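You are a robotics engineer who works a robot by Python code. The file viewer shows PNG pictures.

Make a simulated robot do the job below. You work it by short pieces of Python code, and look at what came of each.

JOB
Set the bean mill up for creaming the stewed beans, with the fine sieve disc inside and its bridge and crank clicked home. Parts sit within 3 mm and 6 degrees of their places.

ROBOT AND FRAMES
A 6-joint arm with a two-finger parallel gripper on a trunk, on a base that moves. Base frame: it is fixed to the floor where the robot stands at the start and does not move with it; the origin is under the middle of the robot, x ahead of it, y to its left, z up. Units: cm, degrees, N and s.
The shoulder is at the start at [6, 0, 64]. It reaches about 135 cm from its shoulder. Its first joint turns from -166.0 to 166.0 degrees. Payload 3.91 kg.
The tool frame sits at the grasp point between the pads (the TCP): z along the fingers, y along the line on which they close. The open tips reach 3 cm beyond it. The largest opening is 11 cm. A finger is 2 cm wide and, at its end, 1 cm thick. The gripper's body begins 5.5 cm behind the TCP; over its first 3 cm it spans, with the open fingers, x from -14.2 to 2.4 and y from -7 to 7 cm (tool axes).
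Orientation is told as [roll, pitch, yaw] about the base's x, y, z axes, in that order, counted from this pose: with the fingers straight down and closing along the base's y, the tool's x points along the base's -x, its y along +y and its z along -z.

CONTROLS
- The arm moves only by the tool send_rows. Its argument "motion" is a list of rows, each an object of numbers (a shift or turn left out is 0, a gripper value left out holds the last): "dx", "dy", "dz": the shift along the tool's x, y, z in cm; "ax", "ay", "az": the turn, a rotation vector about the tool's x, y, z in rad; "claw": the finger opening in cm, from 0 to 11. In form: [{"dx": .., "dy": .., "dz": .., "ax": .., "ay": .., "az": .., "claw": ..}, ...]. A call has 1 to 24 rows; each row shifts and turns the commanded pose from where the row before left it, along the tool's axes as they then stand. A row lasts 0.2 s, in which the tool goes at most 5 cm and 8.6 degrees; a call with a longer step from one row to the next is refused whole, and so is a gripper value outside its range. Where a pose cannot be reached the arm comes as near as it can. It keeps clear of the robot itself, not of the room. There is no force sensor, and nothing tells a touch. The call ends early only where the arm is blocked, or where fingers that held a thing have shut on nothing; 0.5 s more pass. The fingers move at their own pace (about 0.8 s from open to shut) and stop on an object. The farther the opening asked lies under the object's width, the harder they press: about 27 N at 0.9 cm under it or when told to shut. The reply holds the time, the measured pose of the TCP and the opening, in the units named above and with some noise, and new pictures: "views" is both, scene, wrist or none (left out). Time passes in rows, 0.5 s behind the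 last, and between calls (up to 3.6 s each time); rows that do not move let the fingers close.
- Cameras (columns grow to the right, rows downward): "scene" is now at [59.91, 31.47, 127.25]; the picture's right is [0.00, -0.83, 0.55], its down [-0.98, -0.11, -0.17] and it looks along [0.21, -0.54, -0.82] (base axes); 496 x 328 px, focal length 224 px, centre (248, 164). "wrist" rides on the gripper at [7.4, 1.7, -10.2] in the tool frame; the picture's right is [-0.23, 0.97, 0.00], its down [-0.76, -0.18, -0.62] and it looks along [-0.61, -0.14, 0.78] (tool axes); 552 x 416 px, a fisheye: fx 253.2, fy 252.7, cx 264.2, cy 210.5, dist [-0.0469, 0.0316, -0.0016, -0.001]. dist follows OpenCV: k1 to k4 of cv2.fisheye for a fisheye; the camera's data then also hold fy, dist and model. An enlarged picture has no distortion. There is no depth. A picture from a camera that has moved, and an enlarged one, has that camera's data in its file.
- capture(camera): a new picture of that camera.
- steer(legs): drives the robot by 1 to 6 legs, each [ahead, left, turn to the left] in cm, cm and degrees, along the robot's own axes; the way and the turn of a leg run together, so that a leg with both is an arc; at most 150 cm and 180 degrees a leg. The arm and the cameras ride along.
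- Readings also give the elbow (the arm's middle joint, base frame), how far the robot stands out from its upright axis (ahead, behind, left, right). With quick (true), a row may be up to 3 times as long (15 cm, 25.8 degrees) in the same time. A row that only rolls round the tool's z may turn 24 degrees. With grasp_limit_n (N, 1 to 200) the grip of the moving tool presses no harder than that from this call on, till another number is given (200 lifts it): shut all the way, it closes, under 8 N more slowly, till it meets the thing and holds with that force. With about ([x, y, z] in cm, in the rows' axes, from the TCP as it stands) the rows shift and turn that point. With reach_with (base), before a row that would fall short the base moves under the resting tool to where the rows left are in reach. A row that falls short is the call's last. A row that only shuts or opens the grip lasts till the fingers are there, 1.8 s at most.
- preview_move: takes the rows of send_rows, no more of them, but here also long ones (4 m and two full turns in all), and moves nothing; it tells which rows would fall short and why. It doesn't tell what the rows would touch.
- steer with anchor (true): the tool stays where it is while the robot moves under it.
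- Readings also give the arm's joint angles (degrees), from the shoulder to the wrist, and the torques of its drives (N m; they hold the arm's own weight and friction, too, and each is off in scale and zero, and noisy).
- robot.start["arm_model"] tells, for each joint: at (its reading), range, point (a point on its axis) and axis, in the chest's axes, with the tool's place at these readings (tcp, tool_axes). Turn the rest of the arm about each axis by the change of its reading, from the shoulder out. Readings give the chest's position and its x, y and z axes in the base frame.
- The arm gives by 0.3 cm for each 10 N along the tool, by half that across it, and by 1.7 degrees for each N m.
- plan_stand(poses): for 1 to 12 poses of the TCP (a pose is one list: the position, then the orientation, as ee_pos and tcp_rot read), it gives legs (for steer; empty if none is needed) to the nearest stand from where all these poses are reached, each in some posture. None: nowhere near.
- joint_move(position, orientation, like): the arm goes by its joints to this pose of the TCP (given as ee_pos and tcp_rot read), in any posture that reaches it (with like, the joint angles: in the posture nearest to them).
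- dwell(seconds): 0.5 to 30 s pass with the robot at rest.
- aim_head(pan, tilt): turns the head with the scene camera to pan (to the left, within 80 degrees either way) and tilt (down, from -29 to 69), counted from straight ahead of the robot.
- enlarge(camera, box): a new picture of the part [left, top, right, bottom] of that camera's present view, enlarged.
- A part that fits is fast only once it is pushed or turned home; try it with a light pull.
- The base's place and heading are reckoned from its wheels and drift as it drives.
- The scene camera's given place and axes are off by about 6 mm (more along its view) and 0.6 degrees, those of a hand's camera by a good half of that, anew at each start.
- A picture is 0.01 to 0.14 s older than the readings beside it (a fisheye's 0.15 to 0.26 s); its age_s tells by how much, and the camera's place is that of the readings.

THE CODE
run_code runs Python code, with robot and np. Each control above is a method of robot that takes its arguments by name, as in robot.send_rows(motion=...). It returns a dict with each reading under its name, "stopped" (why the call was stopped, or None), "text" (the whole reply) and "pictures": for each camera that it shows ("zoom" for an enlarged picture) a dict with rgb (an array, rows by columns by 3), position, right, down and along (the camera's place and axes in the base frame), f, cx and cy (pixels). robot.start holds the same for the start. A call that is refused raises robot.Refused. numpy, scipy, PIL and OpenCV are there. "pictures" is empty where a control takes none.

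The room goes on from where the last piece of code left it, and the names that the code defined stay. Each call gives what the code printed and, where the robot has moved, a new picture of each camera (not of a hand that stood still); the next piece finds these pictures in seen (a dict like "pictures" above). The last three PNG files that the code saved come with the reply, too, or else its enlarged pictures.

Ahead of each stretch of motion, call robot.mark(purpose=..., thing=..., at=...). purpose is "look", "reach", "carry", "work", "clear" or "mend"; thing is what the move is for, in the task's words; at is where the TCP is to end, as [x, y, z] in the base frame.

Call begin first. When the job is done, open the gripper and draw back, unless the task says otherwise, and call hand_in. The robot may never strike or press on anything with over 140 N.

Request:
begin()

```text
The code runs in /workdir/runs/start0.
time_s: 0.0
ee_pos: [46.89, 36.39, 121.66]
tcp_rot: [0.1, 0.0, 0.0]
finger_gap: 11.01
joint angles: [-41.6, -1.7, 0.0, 76.3, 0.1, 105.2, 41.7]
joint torques: [-0.66, -22.06, -0.03, -20.18, -0.16, -0.06, -0.04]
elbow: [7.95, 2.09, 123.44]
robot x, y, heading: [0.09, 0.15, -0.0]
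stands out: [61.3, 30.5, 43.4, 30.5]
chest position: [6.22, 0.04, 63.96]
chest axes: [[1.0, 0.0, -0.0023], [0.0, 1.0, -0.0012], [0.0023, 0.0012, 1.0]]
head pan, tilt: [-33.6, -12.0]
at 0 s; pictures: scene, wrist
```

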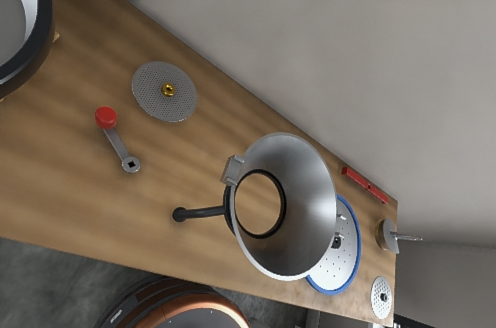

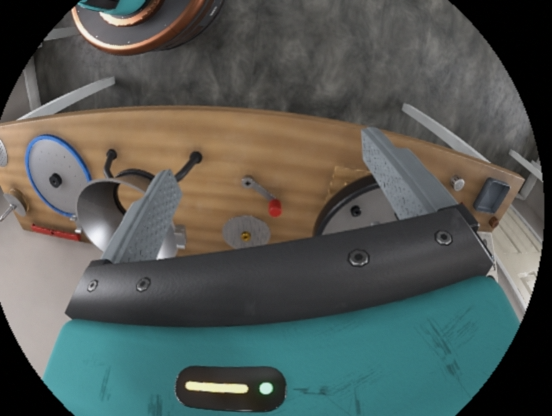

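```python
print(robot.start.keys())
print(robot.start['text'])
print(robot.start['arm_model'])
for k,v in robot.start['pictures'].items():
    print(k,{a:b for a,b in v.items() if a!='rgb'})
print([m for m in dir(robot) if not m.startswith('_')])
r=robot.enlarge(camera='scene',box=[200,110,380,300])
print(r['text'])
print({a:b for a,b in r['pictures']['zoom'].items() if a!='rgb'}, r['pictures']['zoom']['rgb'].shape)
r=robot.enlarge(camera='scene',box=[320,150,440,328])
r=robot.enlarge(camera='scene',box=[80,50,220,190])
```

```text
dict_keys(['stopped', 'text', 'time_s', 'ee_pos', 'tcp_rot', 'finger_gap', 'joint angles', 'joint torques', 'elbow', 'robot x, y, heading', 'stands out', 'chest position', 'chest axes', 'head pan, tilt', 'pictures', 'arm_model'])
time_s: 0.0
ee_pos: [46.89, 36.39, 121.66]
tcp_rot: [0.1, 0.0, 0.0]
finger_gap: 11.01
joint angles: [-41.6, -1.7, 0.0, 76.3, 0.1, 105.2, 41.7]
joint torques: [-0.66, -22.06, -0.03, -20.18, -0.16, -0.06, -0.04]
elbow: [7.95, 2.09, 123.44]
robot x, y, heading: [0.09, 0.15, -0.0]
stands out: [61.3, 30.5, 43.4, 30.5]
chest position: [6.22, 0.04, 63.96]
chest axes: [[1.0, 0.0, -0.0023], [0.0, 1.0, -0.0012], [0.0023, 0.0012, 1.0]]
head pan, tilt: [-33.6, -12.0]
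{'at': [-41.65, -1.68, 0.0, 76.31, 0.08, 105.18, 41.7], 'range': [[-164.0, 164.0], [-84.0, 118.0], [0.0, 0.0], [2.0, 147.0], [-164.0, 164.0], [-115.0, 115.0], [-172.0, 172.0]], 'point': [[-0.11, -0.06, -14.93], [-0.15, -0.08, 0.07], [-0.58, -0.45, 17.84], [1.87, 1.77, 59.46], [13.55, 12.16, 68.6], [40.34, 35.99, 78.56], [40.36, 36.02, 71.56]], 'axis': [[0.0023, 0.0012, -1.0], [-0.6645, 0.7473, -0.0006], [0.0, 0.0, 0.0], [-0.6645, 0.7473, -0.0006], [0.7199, 0.6404, 0.2675], [-0.6648, 0.747, 0.0008], [0.0039, 0.0045, -1.0]], 'slides': [False, False, False, False, False, False, False], 'tcp': [40.42, 36.08, 58.06], 'tool_axes': [[-1.0, 0.0005, -0.0039], [0.0005, 1.0, 0.0045], [0.0039, 0.0045, -1.0]]}
scene {'position': array([ 59.91,  31.47, 127.25]), 'right': array([ 0.    , -0.8345,  0.551 ]), 'down': array([-0.9784, -0.1138, -0.1724]), 'along': array([ 0.2065, -0.5391, -0.8165]), 'f': 224.0, 'cx': 248.0, 'cy': 164.0, 'age_s': 0.031}
wrist {'position': array([ 39.52,  38.13, 131.7 ]), 'right': array([0.2259, 0.9741, 0.0028]), 'down': array([ 0.7623, -0.1786,  0.622 ]), 'along': array([ 0.6065, -0.1383, -0.783 ]), 'f': 253.2, 'cx': 264.2, 'cy': 210.5, 'fy': 252.7, 'dist': array([-0.0469,  0.0316, -0.0016, -0.001 ]), 'model': 'fisheye', 'age_s': 0.162}
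['Refused', 'start']
1.73 times; it has an f, cx and cy of its own
{'position': array([ 59.91,  31.47, 127.25]), 'right': array([ 0.    , -0.8345,  0.551 ]), 'down': array([-0.9784, -0.1138, -0.1724]), 'along': array([ 0.2065, -0.5391, -0.8165]), 'f': 386.7, 'cx': 175.5, 'cy': 93.2, 'age_s': 0.031} (328, 496, 3)
at 0 s; pictures: 002_zoom.png, 003_zoom.png, 004_zoom.png
```

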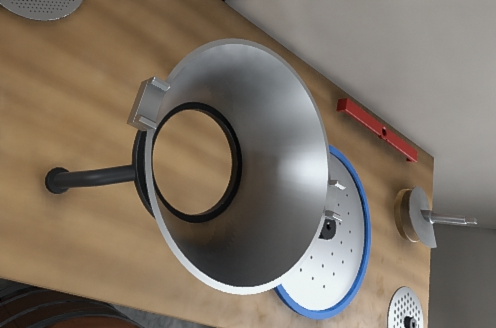

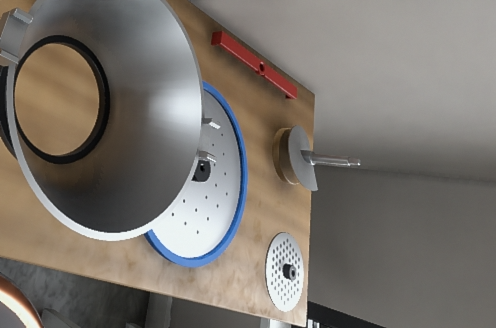

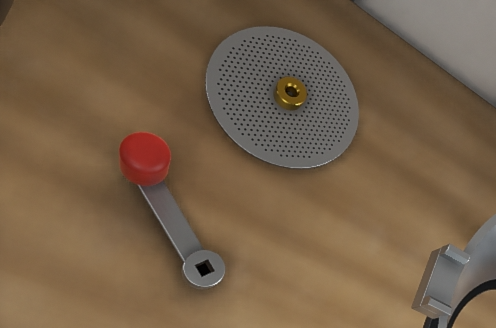

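```python
import cv2, pickle
from PIL import Image
from scipy.spatial.transform import Rotation as Rot
from scipy.optimize import least_squares
np.set_printoptions(precision=2,suppress=True,linewidth=150)
P={}
P['s0']=robot.start['pictures']['scene'];P['w0']=robot.start['pictures']['wrist']
def axes(p):
    M=np.array([p['right'],p['down'],p['along']],float)
    u,s,vt=np.linalg.svd(M);return u@vt
def proj(p,X):
    X=np.atleast_2d(np.array(X,float));c=(X-np.array(p['position']))@axes(p).T
    if p.get('model')=='fisheye':
        r=np.hypot(c[:,0],c[:,1]);th=np.arctan2(r,c[:,2]);k=p['dist']
        td=th*(1+k[0]*th**2+k[1]*th**4+k[2]*th**6+k[3]*th**8)
        return np.stack([p['cx']+p['f']*td*c[:,0]/r,p['cy']+p['fy']*td*c[:,1]/r],1)
    return np.stack([p['cx']+p['f']*c[:,0]/c[:,2],p['cy']+p.get('fy',p['f'])*c[:,1]/c[:,2]],1)
def ray(p,uv):
    uv=np.atleast_2d(np.array(uv,float))
    x=(uv[:,0]-p['cx'])/p['f'];y=(uv[:,1]-p['cy'])/p.get('fy',p['f'])
    if p.get('model')=='fisheye':
        td=np.hypot(x,y);th=td.copy();k=p['dist']
        for i in range(30):
            th=td/(1+k[0]*th**2+k[1]*th**4+k[2]*th**6+k[3]*th**8)
        d=np.stack([np.sin(th)*x/td,np.sin(th)*y/td,np.cos(th)],1)
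    else:
        d=np.stack([x,y,np.ones_like(x)],1);d/=np.linalg.norm(d,axis=1)[:,None]
    return d@axes(p)
def onz(p,uv,z):
    d=ray(p,uv);o=np.array(p['position']);t=(z-o[2])/d[:,2];return o+d*t[:,None]
def tri(obs):
    A=np.zeros((3,3));b=np.zeros(3);L=[]
    for p,uv in obs:
        d=ray(p,uv)[0];o=np.array(p['position']);M=np.eye(3)-np.outer(d,d);A+=M;b+=M@o;L.append((M,o))
    X=np.linalg.solve(A,b);return X,[round(float(np.linalg.norm(M@(X-o))),2) for M,o in L]
def zoom(name,cam,box):
    r=robot.enlarge(camera=cam,box=[int(b) for b in box]);P[name]=r['pictures']['zoom'];return P[name]
def show(name,s=2,fn=None,pts=None):
    im=P[name]['rgb'] if isinstance(name,str) else name
    im=cv2.resize(np.ascontiguousarray(im),None,fx=s,fy=s,interpolation=cv2.INTER_CUBIC)
    if pts is not None:
        for u,v in pts: cv2.circle(im,(int(round(u*s)),int(round(v*s))),1,(0,255,0),-1)
    Image.fromarray(im).save(fn or f'{name}.png')
zoom('a_rot','scene',[360,208,443,263]);show('a_rot')
zoom('a_br','scene',[325,158,408,213]);show('a_br')
zoom('a_w','wrist',[0,120,150,270]);show('a_w')
print({a:b for a,b in P['a_w'].items() if a!='rgb'})
```

```text
{'position': array([ 39.52,  38.13, 131.7 ]), 'right': array([0.23, 0.97, 0.  ]), 'down': array([ 0.76, -0.18,  0.62]), 'along': array([ 0.61, -0.14, -0.78]), 'f': 377.4, 'cx': 736.7, 'cy': 323.2, 'age_s': 0.162}
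at 0 s; pictures: a_rot.png, a_br.png, a_w.png
```

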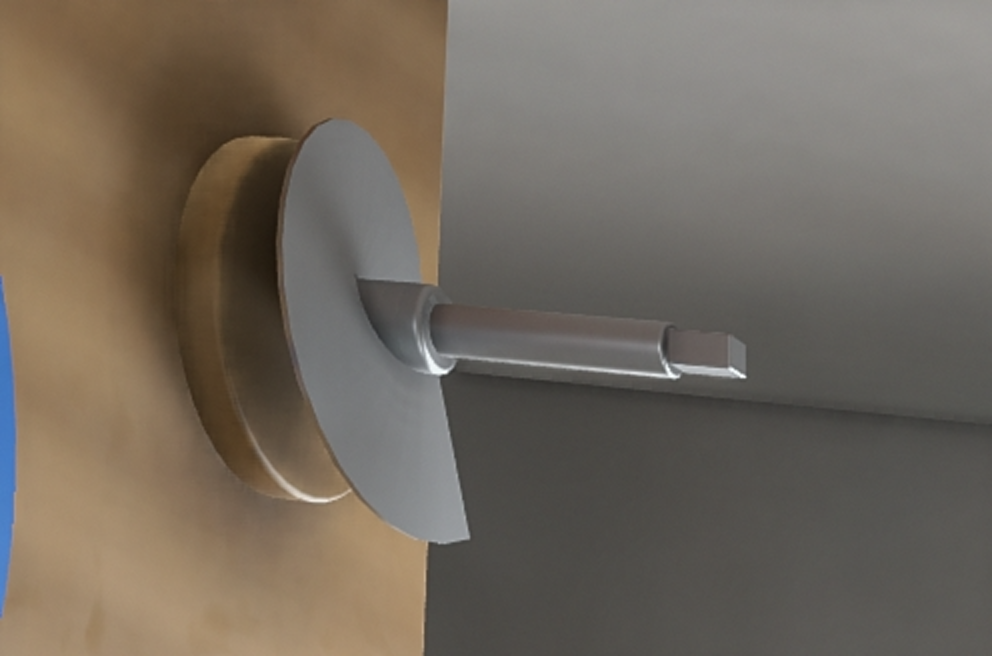

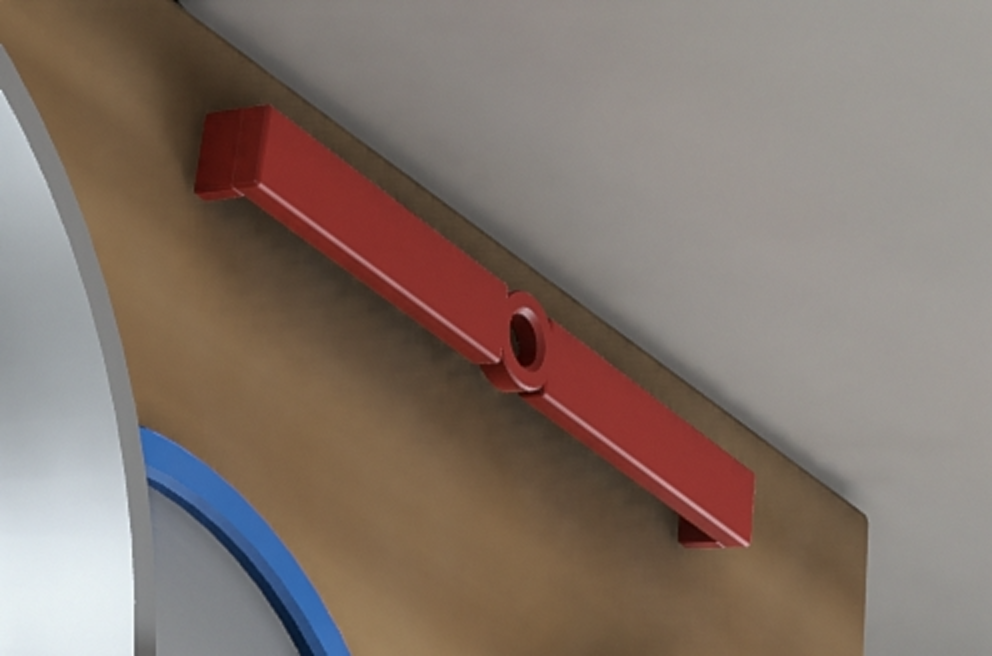

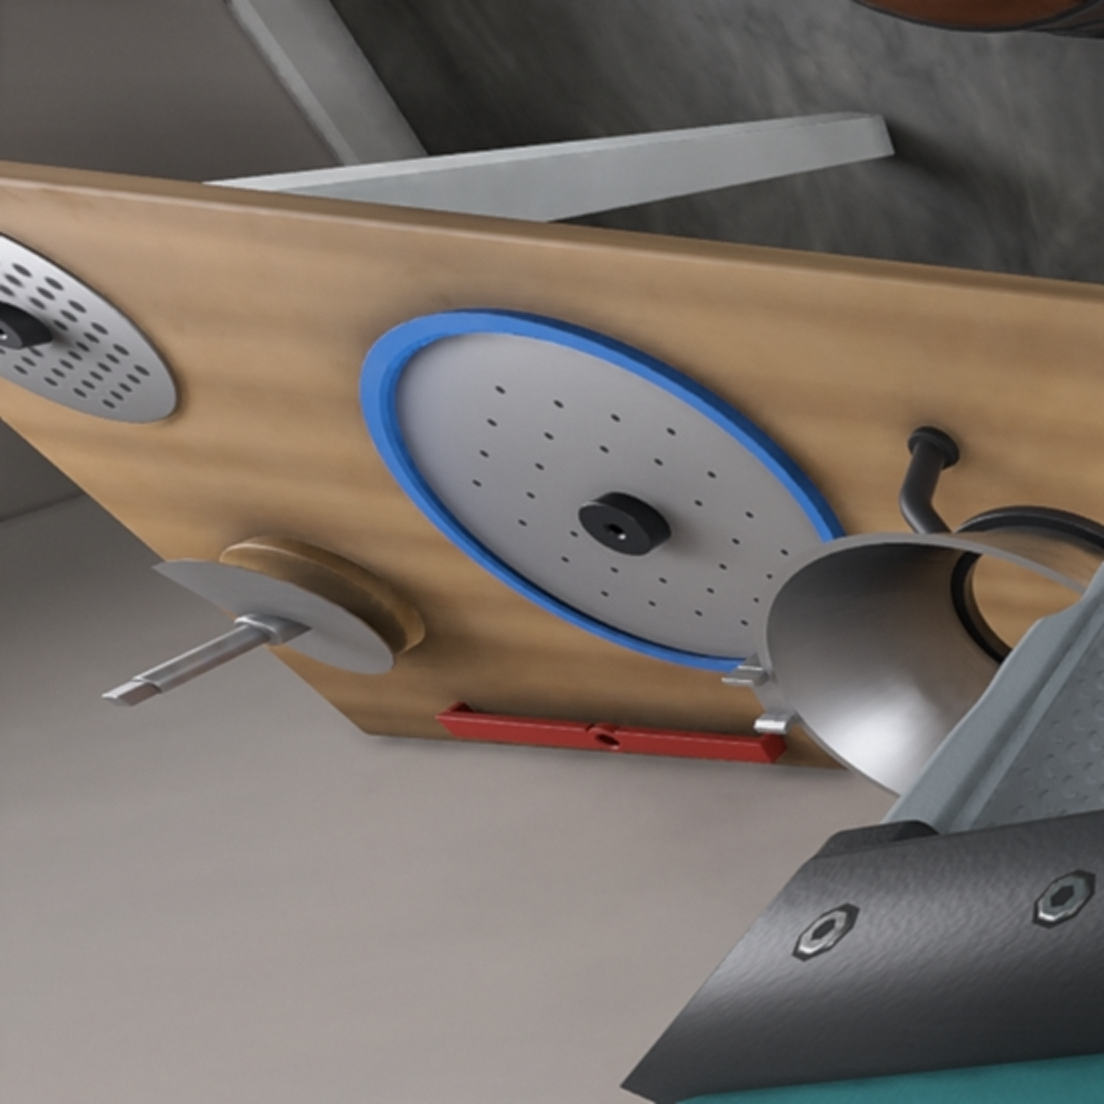

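```python
zoom('a_disc','scene',[114,56,218,126]);show('a_disc')
zoom('a_crank','scene',[62,102,174,176]);show('a_crank')
zoom('a_w2','wrist',[210,168,302,260]);show('a_w2')
for n in ['a_disc','a_crank','a_w2']: print(P[n]['rgb'].shape,{a:b for a,b in P[n].items() if a!='rgb'})
```

```text
(328, 496, 3) {'position': array([ 59.91,  31.47, 127.25]), 'right': array([ 0.  , -0.83,  0.55]), 'down': array([-0.98, -0.11, -0.17]), 'along': array([ 0.21, -0.54, -0.82]), 'f': 1049.6, 'cx': 632.2, 'cy': 506.1, 'age_s': 0.031}
(328, 496, 3) {'position': array([ 59.91,  31.47, 127.25]), 'right': array([ 0.  , -0.83,  0.55]), 'down': array([-0.98, -0.11, -0.17]), 'along': array([ 0.21, -0.54, -0.82]), 'f': 992.0, 'cx': 823.7, 'cy': 274.7, 'age_s': 0.031}
(552, 552, 3) {'position': array([ 39.52,  38.13, 131.7 ]), 'right': array([0.23, 0.97, 0.  ]), 'down': array([ 0.76, -0.18,  0.62]), 'along': array([ 0.61, -0.14, -0.78]), 'f': 1470.8, 'cx': 326.0, 'cy': 254.0, 'age_s': 0.162}
at 0 s; pictures: a_disc.png, a_crank.png, a_w2.png
```

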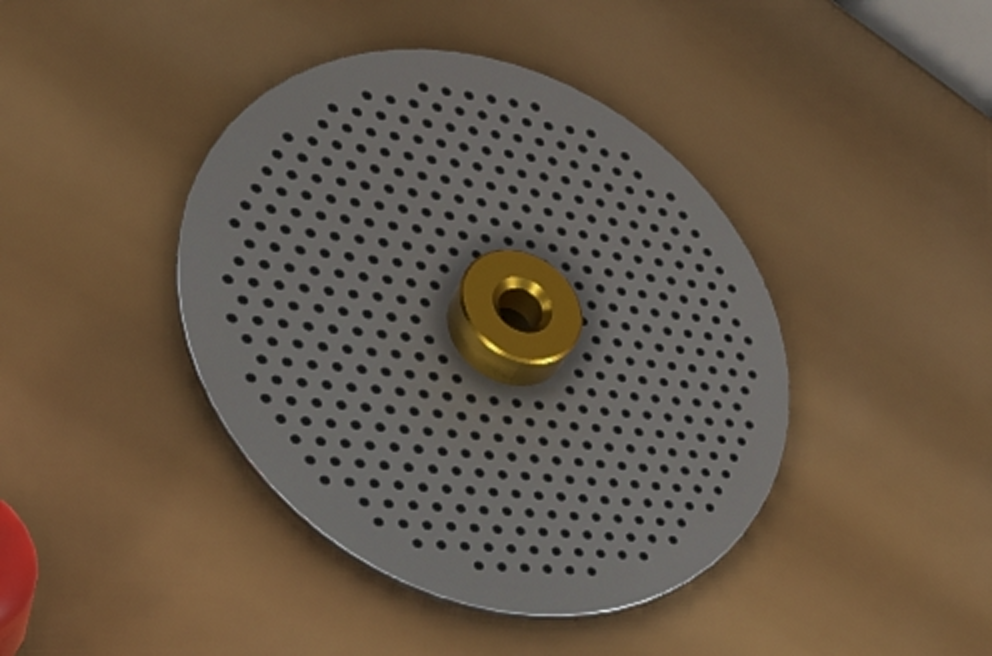

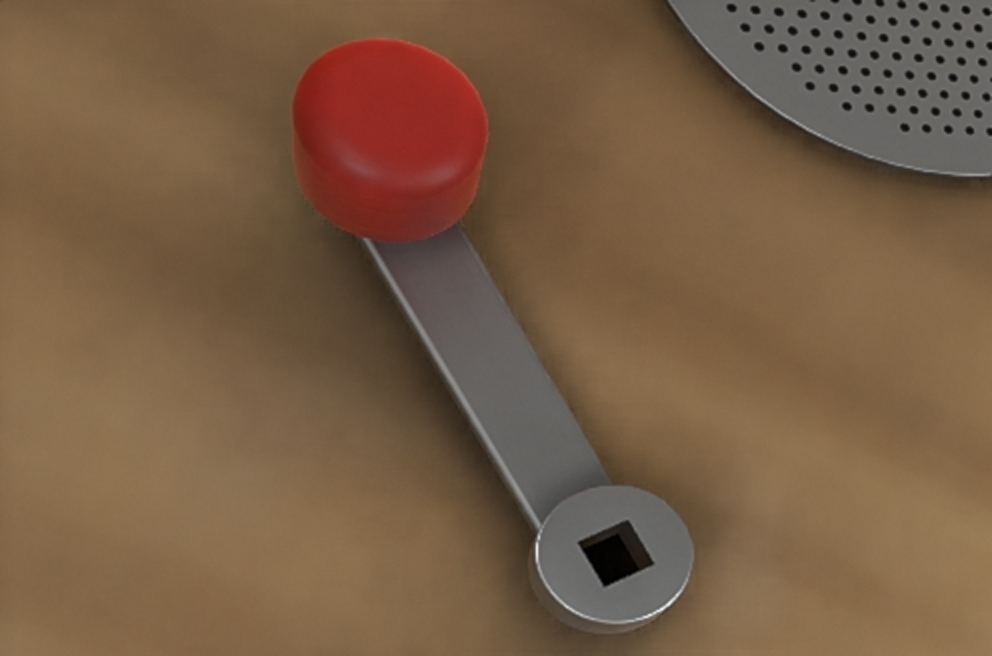

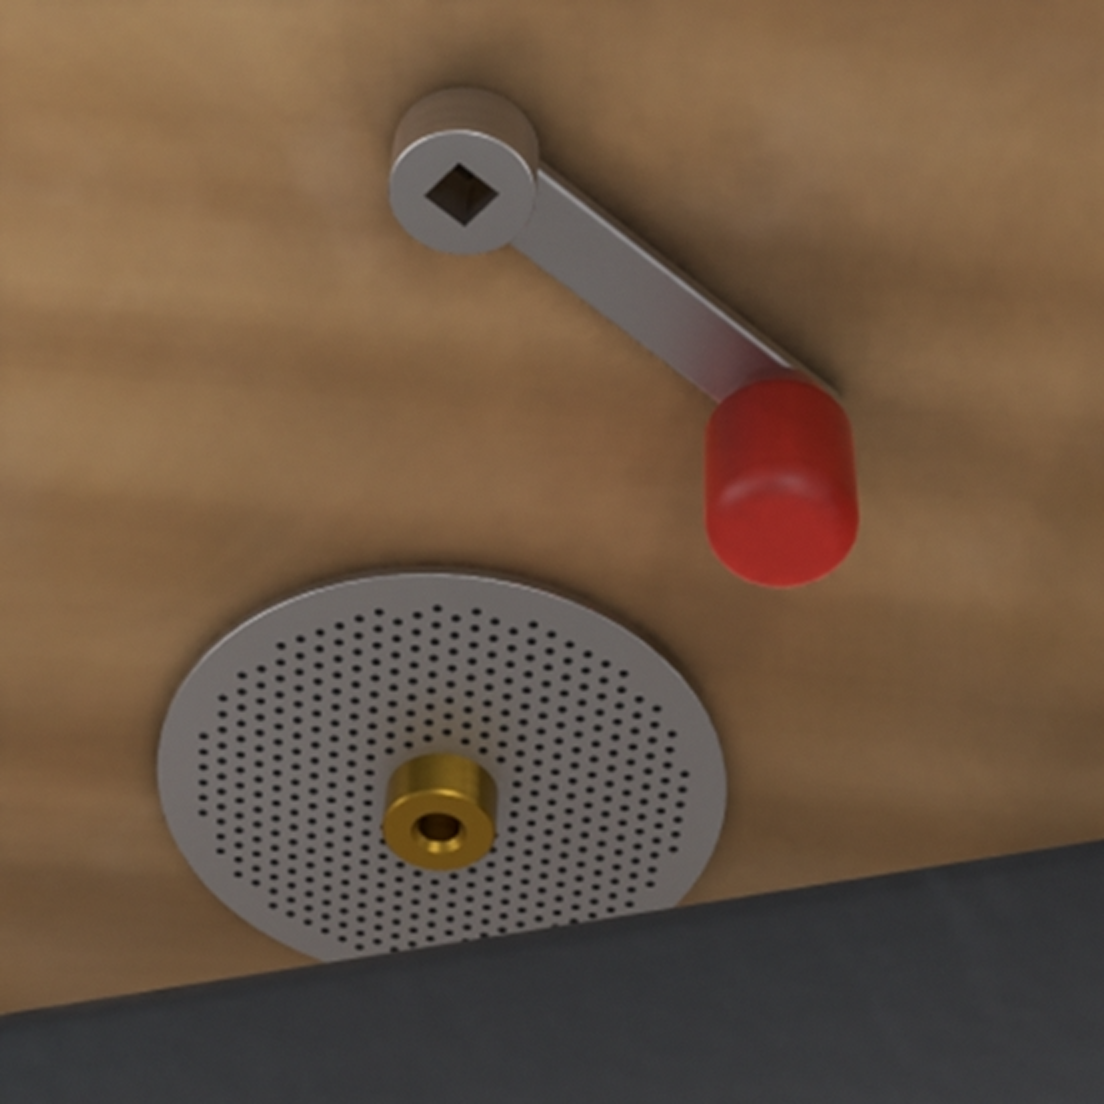

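```python
zoom('a_seat1','scene',[195,145,278,200]);show('a_seat1')
zoom('a_seat2','scene',[300,200,383,255]);show('a_seat2')
zoom('a_bot','scene',[200,162,320,242]);show('a_bot')
```

```text
at 0 s; pictures: a_seat1.png, a_seat2.png, a_bot.png
```

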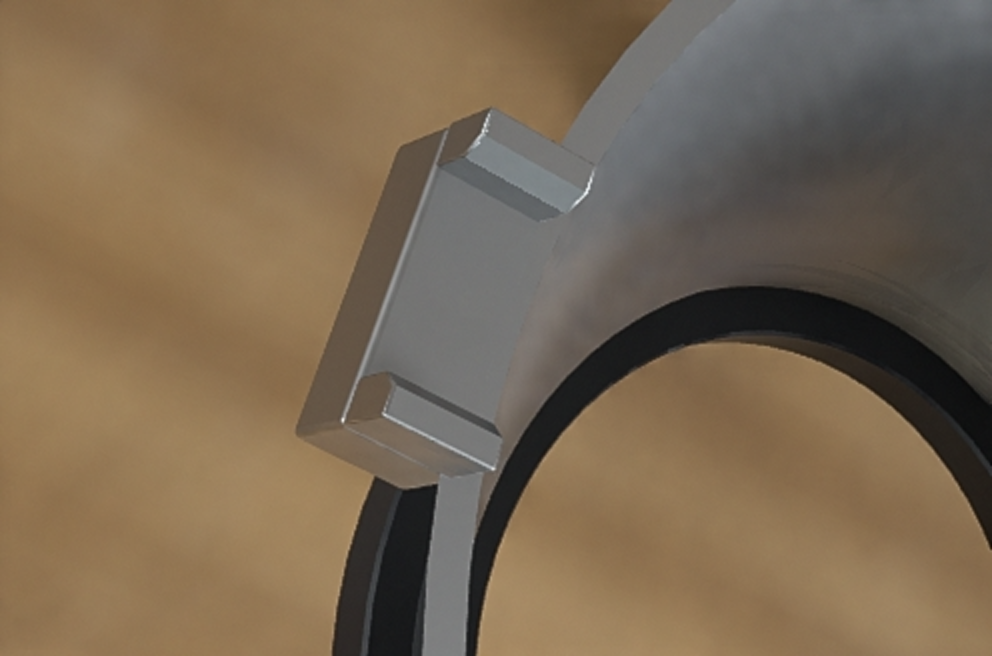

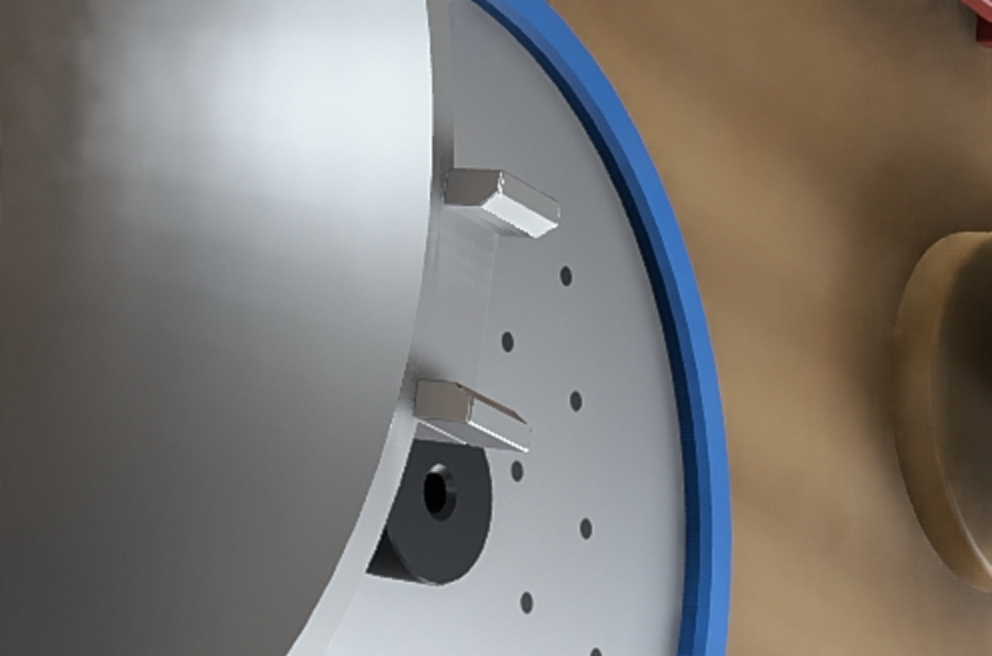

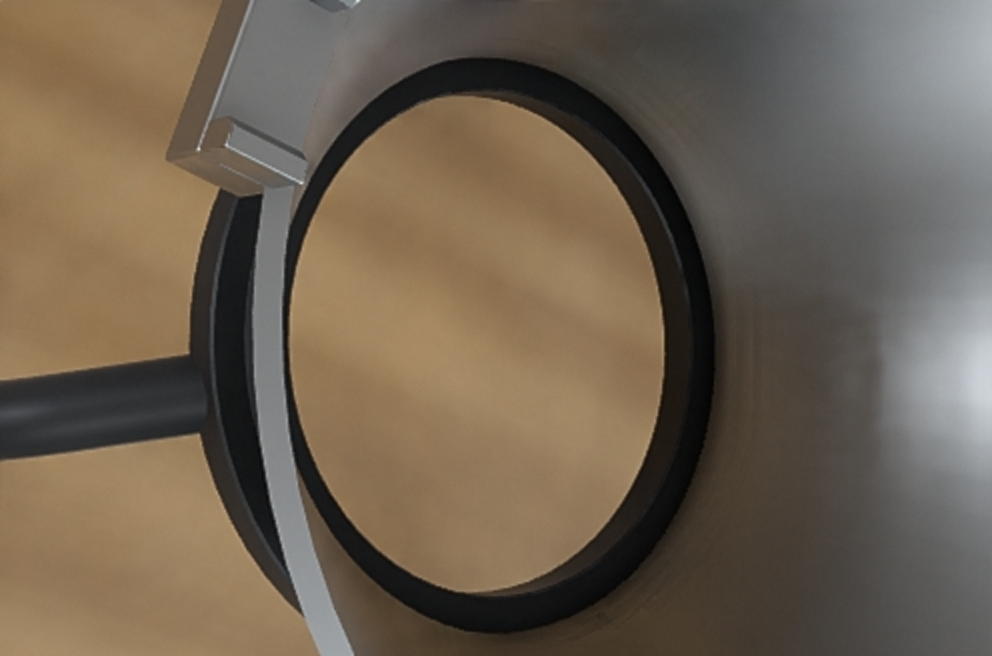

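```python
zoom('a_w3','wrist',[300,120,450,270]);show('a_w3')
zoom('a_w4','wrist',[420,140,540,260]);show('a_w4')
zoom('a_w5','wrist',[70,140,210,270]);show('a_w5')
```

```text
at 0 s; pictures: a_w3.png, a_w4.png, a_w5.png
```

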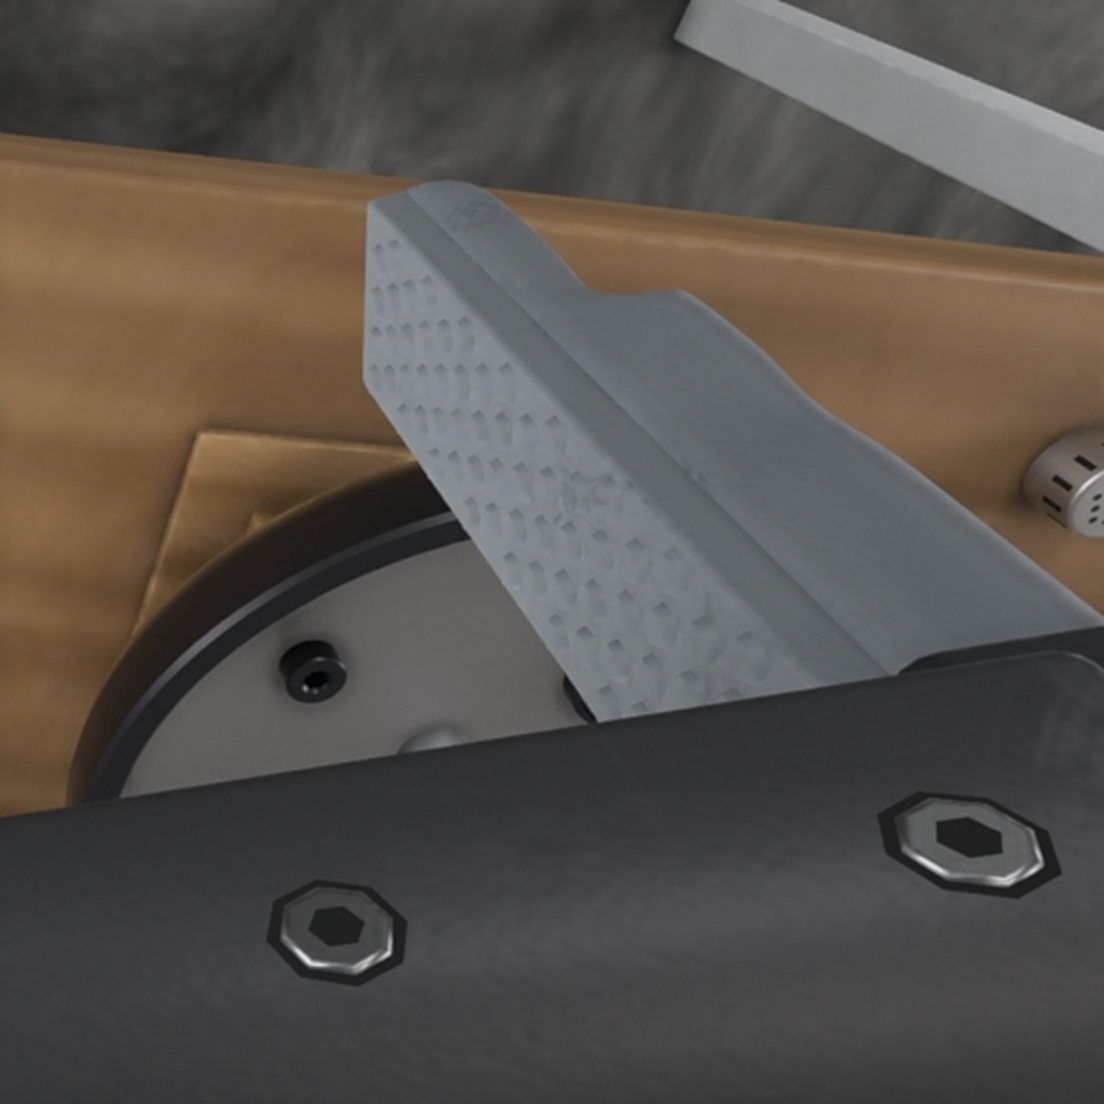

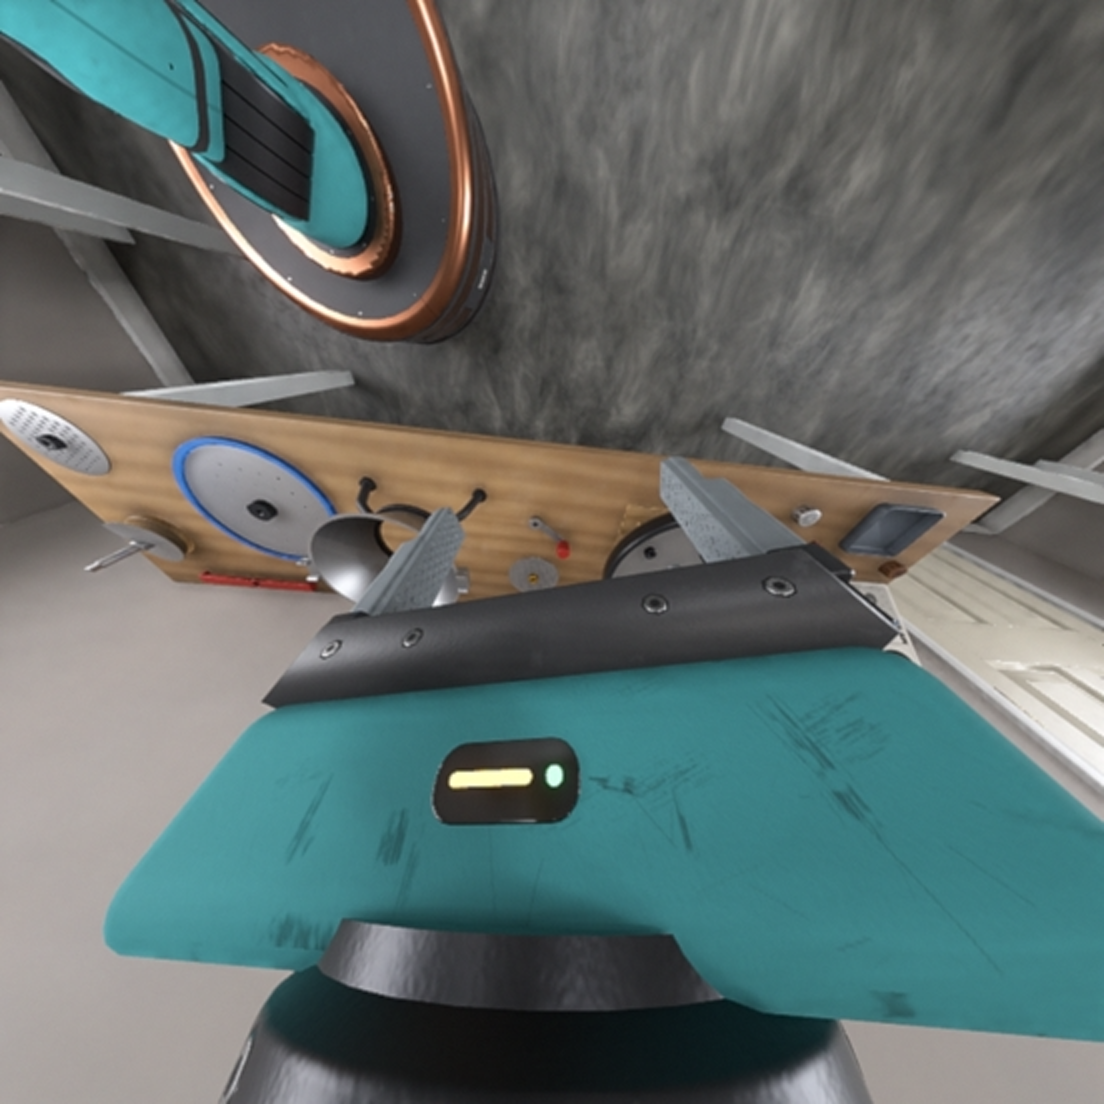

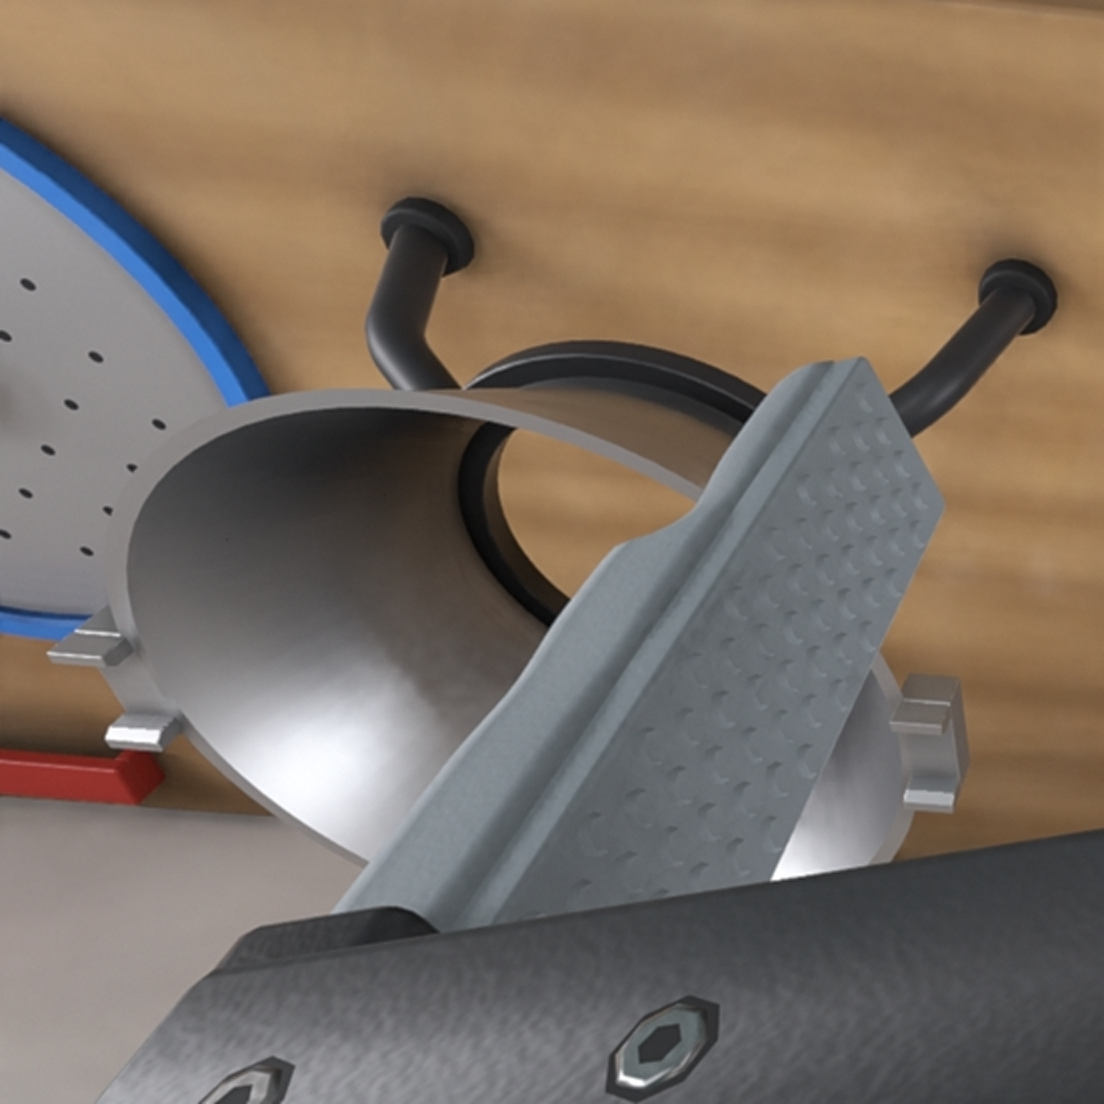

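```python
def T(*obs):
    return tri([(P[n],(u/2,v/2)) for n,u,v in obs])
print('disc hub top',T(('a_disc',522,305),('a_w2',439,829)))
print('crank hub top',T(('a_crank',615.5,553),('a_w2',462,193)))
print('crank corners',T(('a_crank',578,543),('a_w2',499,193)),T(('a_crank',628,520),('a_w2',464,226)),T(('a_crank',654,563),('a_w2',424,195)),T(('a_crank',604,587),('a_w2',459,162)))
print('knob top',T(('a_crank',390,108),('a_w2',783,535)))
print('rotor top',T(('a_rot',737,357),('a_w',111,699)))
print('rotor collar',T(('a_rot',438,331),('a_w',255,629)))
print('blade corner',T(('a_rot',470,539),('a_w',153,566)))
print('bridge hole',T(('a_br',527,340),('a_w',606,738)))
print('bridge corner',T(('a_br',750,546),('a_w',437,715)),T(('a_br',754,473),('a_w',456,739)),T(('a_br',259,185),('a_w',762,738)),T(('a_br',272,106),('a_w',774,764)))
print('table corner',T(('a_br',867,517),('a_w',366,735)))
print('seat1',T(('a_seat1',492,108),('a_w5',954,811)),T(('a_seat1',383,416),('a_w5',944,722)),T(('a_seat1',495,470),('a_w5',890,720)),T(('a_seat1',594,166),('a_w5',904,808)))
print('seat2',T(('a_seat2',528,450),('a_w5',48,655)),T(('a_seat2',468,421),('a_w5',104,657)),T(('a_seat2',502,171),('a_w5',163,752)),T(('a_seat2',559,205),('a_w5',112,749)))
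print('lid knob',T(('a_seat2',440,491),('a_w',615,530)))
```

```text
disc hub top (array([84.31, 22.53, 84.03]), [0.39, 0.39])
crank hub top (array([67.99, 27.65, 84.16]), [0.3, 0.3])
crank corners (array([68.1 , 28.33, 84.23]), [0.31, 0.31]) (array([68.65, 27.51, 84.26]), [0.31, 0.31]) (array([67.86, 26.95, 84.19]), [0.29, 0.29]) (array([67.28, 27.79, 84.21]), [0.3, 0.3])
knob top (array([75.09, 32.31, 87.2 ]), [0.32, 0.32])
rotor top (array([ 51.73, -54.33,  95.8 ]), [0.16, 0.16])
rotor collar (array([ 51.72, -54.69,  88.36]), [0.25, 0.25])
blade corner (array([ 46.15, -54.61,  88.53]), [0.25, 0.25])
bridge hole (array([ 68.22, -45.54,  85.64]), [0.36, 0.36])
bridge corner (array([ 62.53, -55.78,  86.17]), [0.39, 0.39]) (array([ 64.71, -55.72,  86.72]), [0.26, 0.26]) (array([ 71.67, -33.39,  85.24]), [0.55, 0.55]) (array([ 73.53, -32.47,  86.63]), [0.36, 0.36])
table corner (array([ 63.73, -67.34,  84.63]), [0.32, 0.32])
seat1 (array([ 67.23,  17.34, 102.74]), [0.18, 0.18]) (array([ 63.78,  18.51, 102.52]), [0.2, 0.2]) (array([ 63.29,  17.11, 102.58]), [0.13, 0.13]) (array([ 66.75,  15.94, 102.72]), [0.12, 0.12])
seat2 (array([ 55.45,  -4.6 , 102.67]), [0.01, 0.01]) (array([ 55.92,  -3.27, 102.61]), [0.05, 0.05]) (array([ 59.39,  -4.34, 102.77]), [0.04, 0.04]) (array([ 58.89,  -5.6 , 102.84]), [0.03, 0.03])
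lid knob (array([ 51.67, -25.8 ,  85.63]), [0.17, 0.17])
at 0 s; pictures: none, as the robot has not moved
```

```python
def ortho(p,z,x0,x1,y0,y1,s,grid=10):
    # picture: up = +x, left = +y
    H=int((x1-x0)*s);W=int((y1-y0)*s)
    xs=x1-(np.arange(H)+.5)/s;ys=y1-(np.arange(W)+.5)/s
    X,Y=np.meshgrid(xs,ys,indexing='ij')
    pts=np.stack([X.ravel(),Y.ravel(),np.full(X.size,z)],1)
    uv=proj(p,pts)
    uv[(pts-p['position'])@p['along']<=0]=-10
    uv=(uv-.5).astype(np.float32).reshape(H,W,2)
    im=cv2.remap(np.ascontiguousarray(p['rgb']),uv[...,0],uv[...,1],cv2.INTER_CUBIC)
    if grid:
        for x in np.arange(np.ceil(x0/grid)*grid,x1,grid):
            v=int((x1-x)*s);cv2.line(im,(0,v),(W,v),(0,255,255),1);cv2.putText(im,f'{x:g}',(2,v-2),0,.4,(255,255,0),1)
        for y in np.arange(np.ceil(y0/grid)*grid,y1,grid):
            u=int((y1-y)*s);cv2.line(im,(u,0),(u,H),(0,255,255),1);cv2.putText(im,f'{y:g}',(u+2,12),0,.4,(255,255,0),1)
    return im
Image.fromarray(ortho(P['s0'],82.3,20,115,-85,85,7)).save('o1.png')
Image.fromarray(ortho(P['w0'],82.3,20,115,-85,85,7)).save('o2.png')
zoom('a_wall','scene',[100,0,496,262]);show('a_wall')
```

```text
at 0 s; pictures: o1.png, o2.png, a_wall.png
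```

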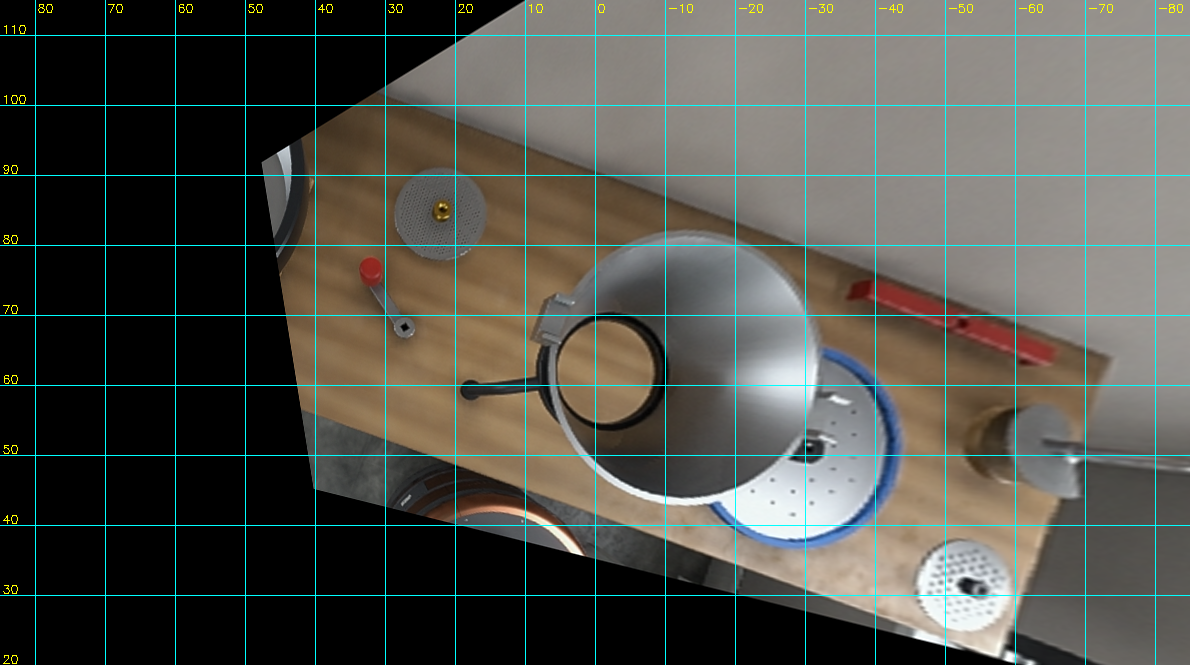

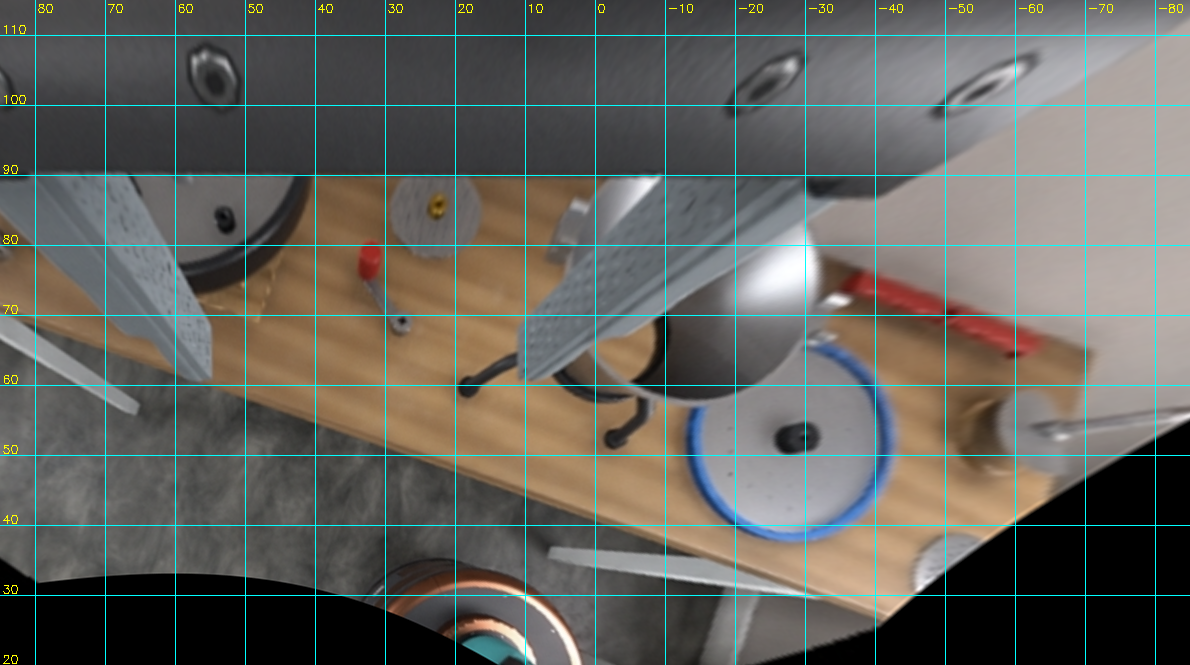

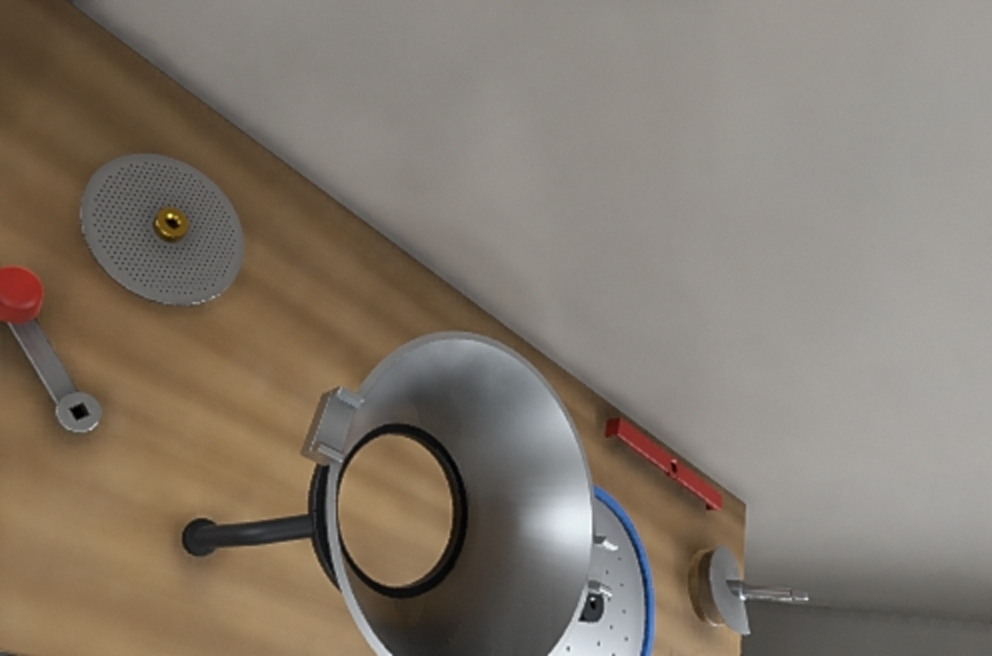

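```python
zoom('a_wall2','scene',[100,0,183,55]);show('a_wall2')
zoom('a_f1','wrist',[130,150,222,242]);show('a_f1')
zoom('a_f2','wrist',[330,110,422,202]);show('a_f2')
for n in ['a_f1','a_f2']: print(P[n]['rgb'].shape,{a:b for a,b in P[n].items() if a!='rgb'})
print(onz(P['a_wall'],[(745/2,608/2),(992/2,628/2)],60))
print(onz(P['a_w'],[(0/2,521/2),(80/2,494/2)],60))
```

```text
(552, 552, 3) {'position': array([ 39.52,  38.13, 131.7 ]), 'right': array([0.23, 0.97, 0.  ]), 'down': array([ 0.76, -0.18,  0.62]), 'along': array([ 0.61, -0.14, -0.78]), 'f': 1253.5, 'cx': 763.3, 'cy': 360.0, 'age_s': 0.162}
(552, 552, 3) {'position': array([ 39.52,  38.13, 131.7 ]), 'right': array([0.23, 0.97, 0.  ]), 'down': array([ 0.76, -0.18,  0.62]), 'along': array([ 0.61, -0.14, -0.78]), 'f': 1059.5, 'cx': -283.1, 'cy': 560.4, 'age_s': 0.162}
[[  41.72 -118.37   60.  ]
 [  17.38 -339.58   60.  ]]
[[  42.64 -123.48   60.  ]
 [  42.31 -110.99   60.  ]]
at 0 s; pictures: a_wall2.png, a_f1.png, a_f2.png
```

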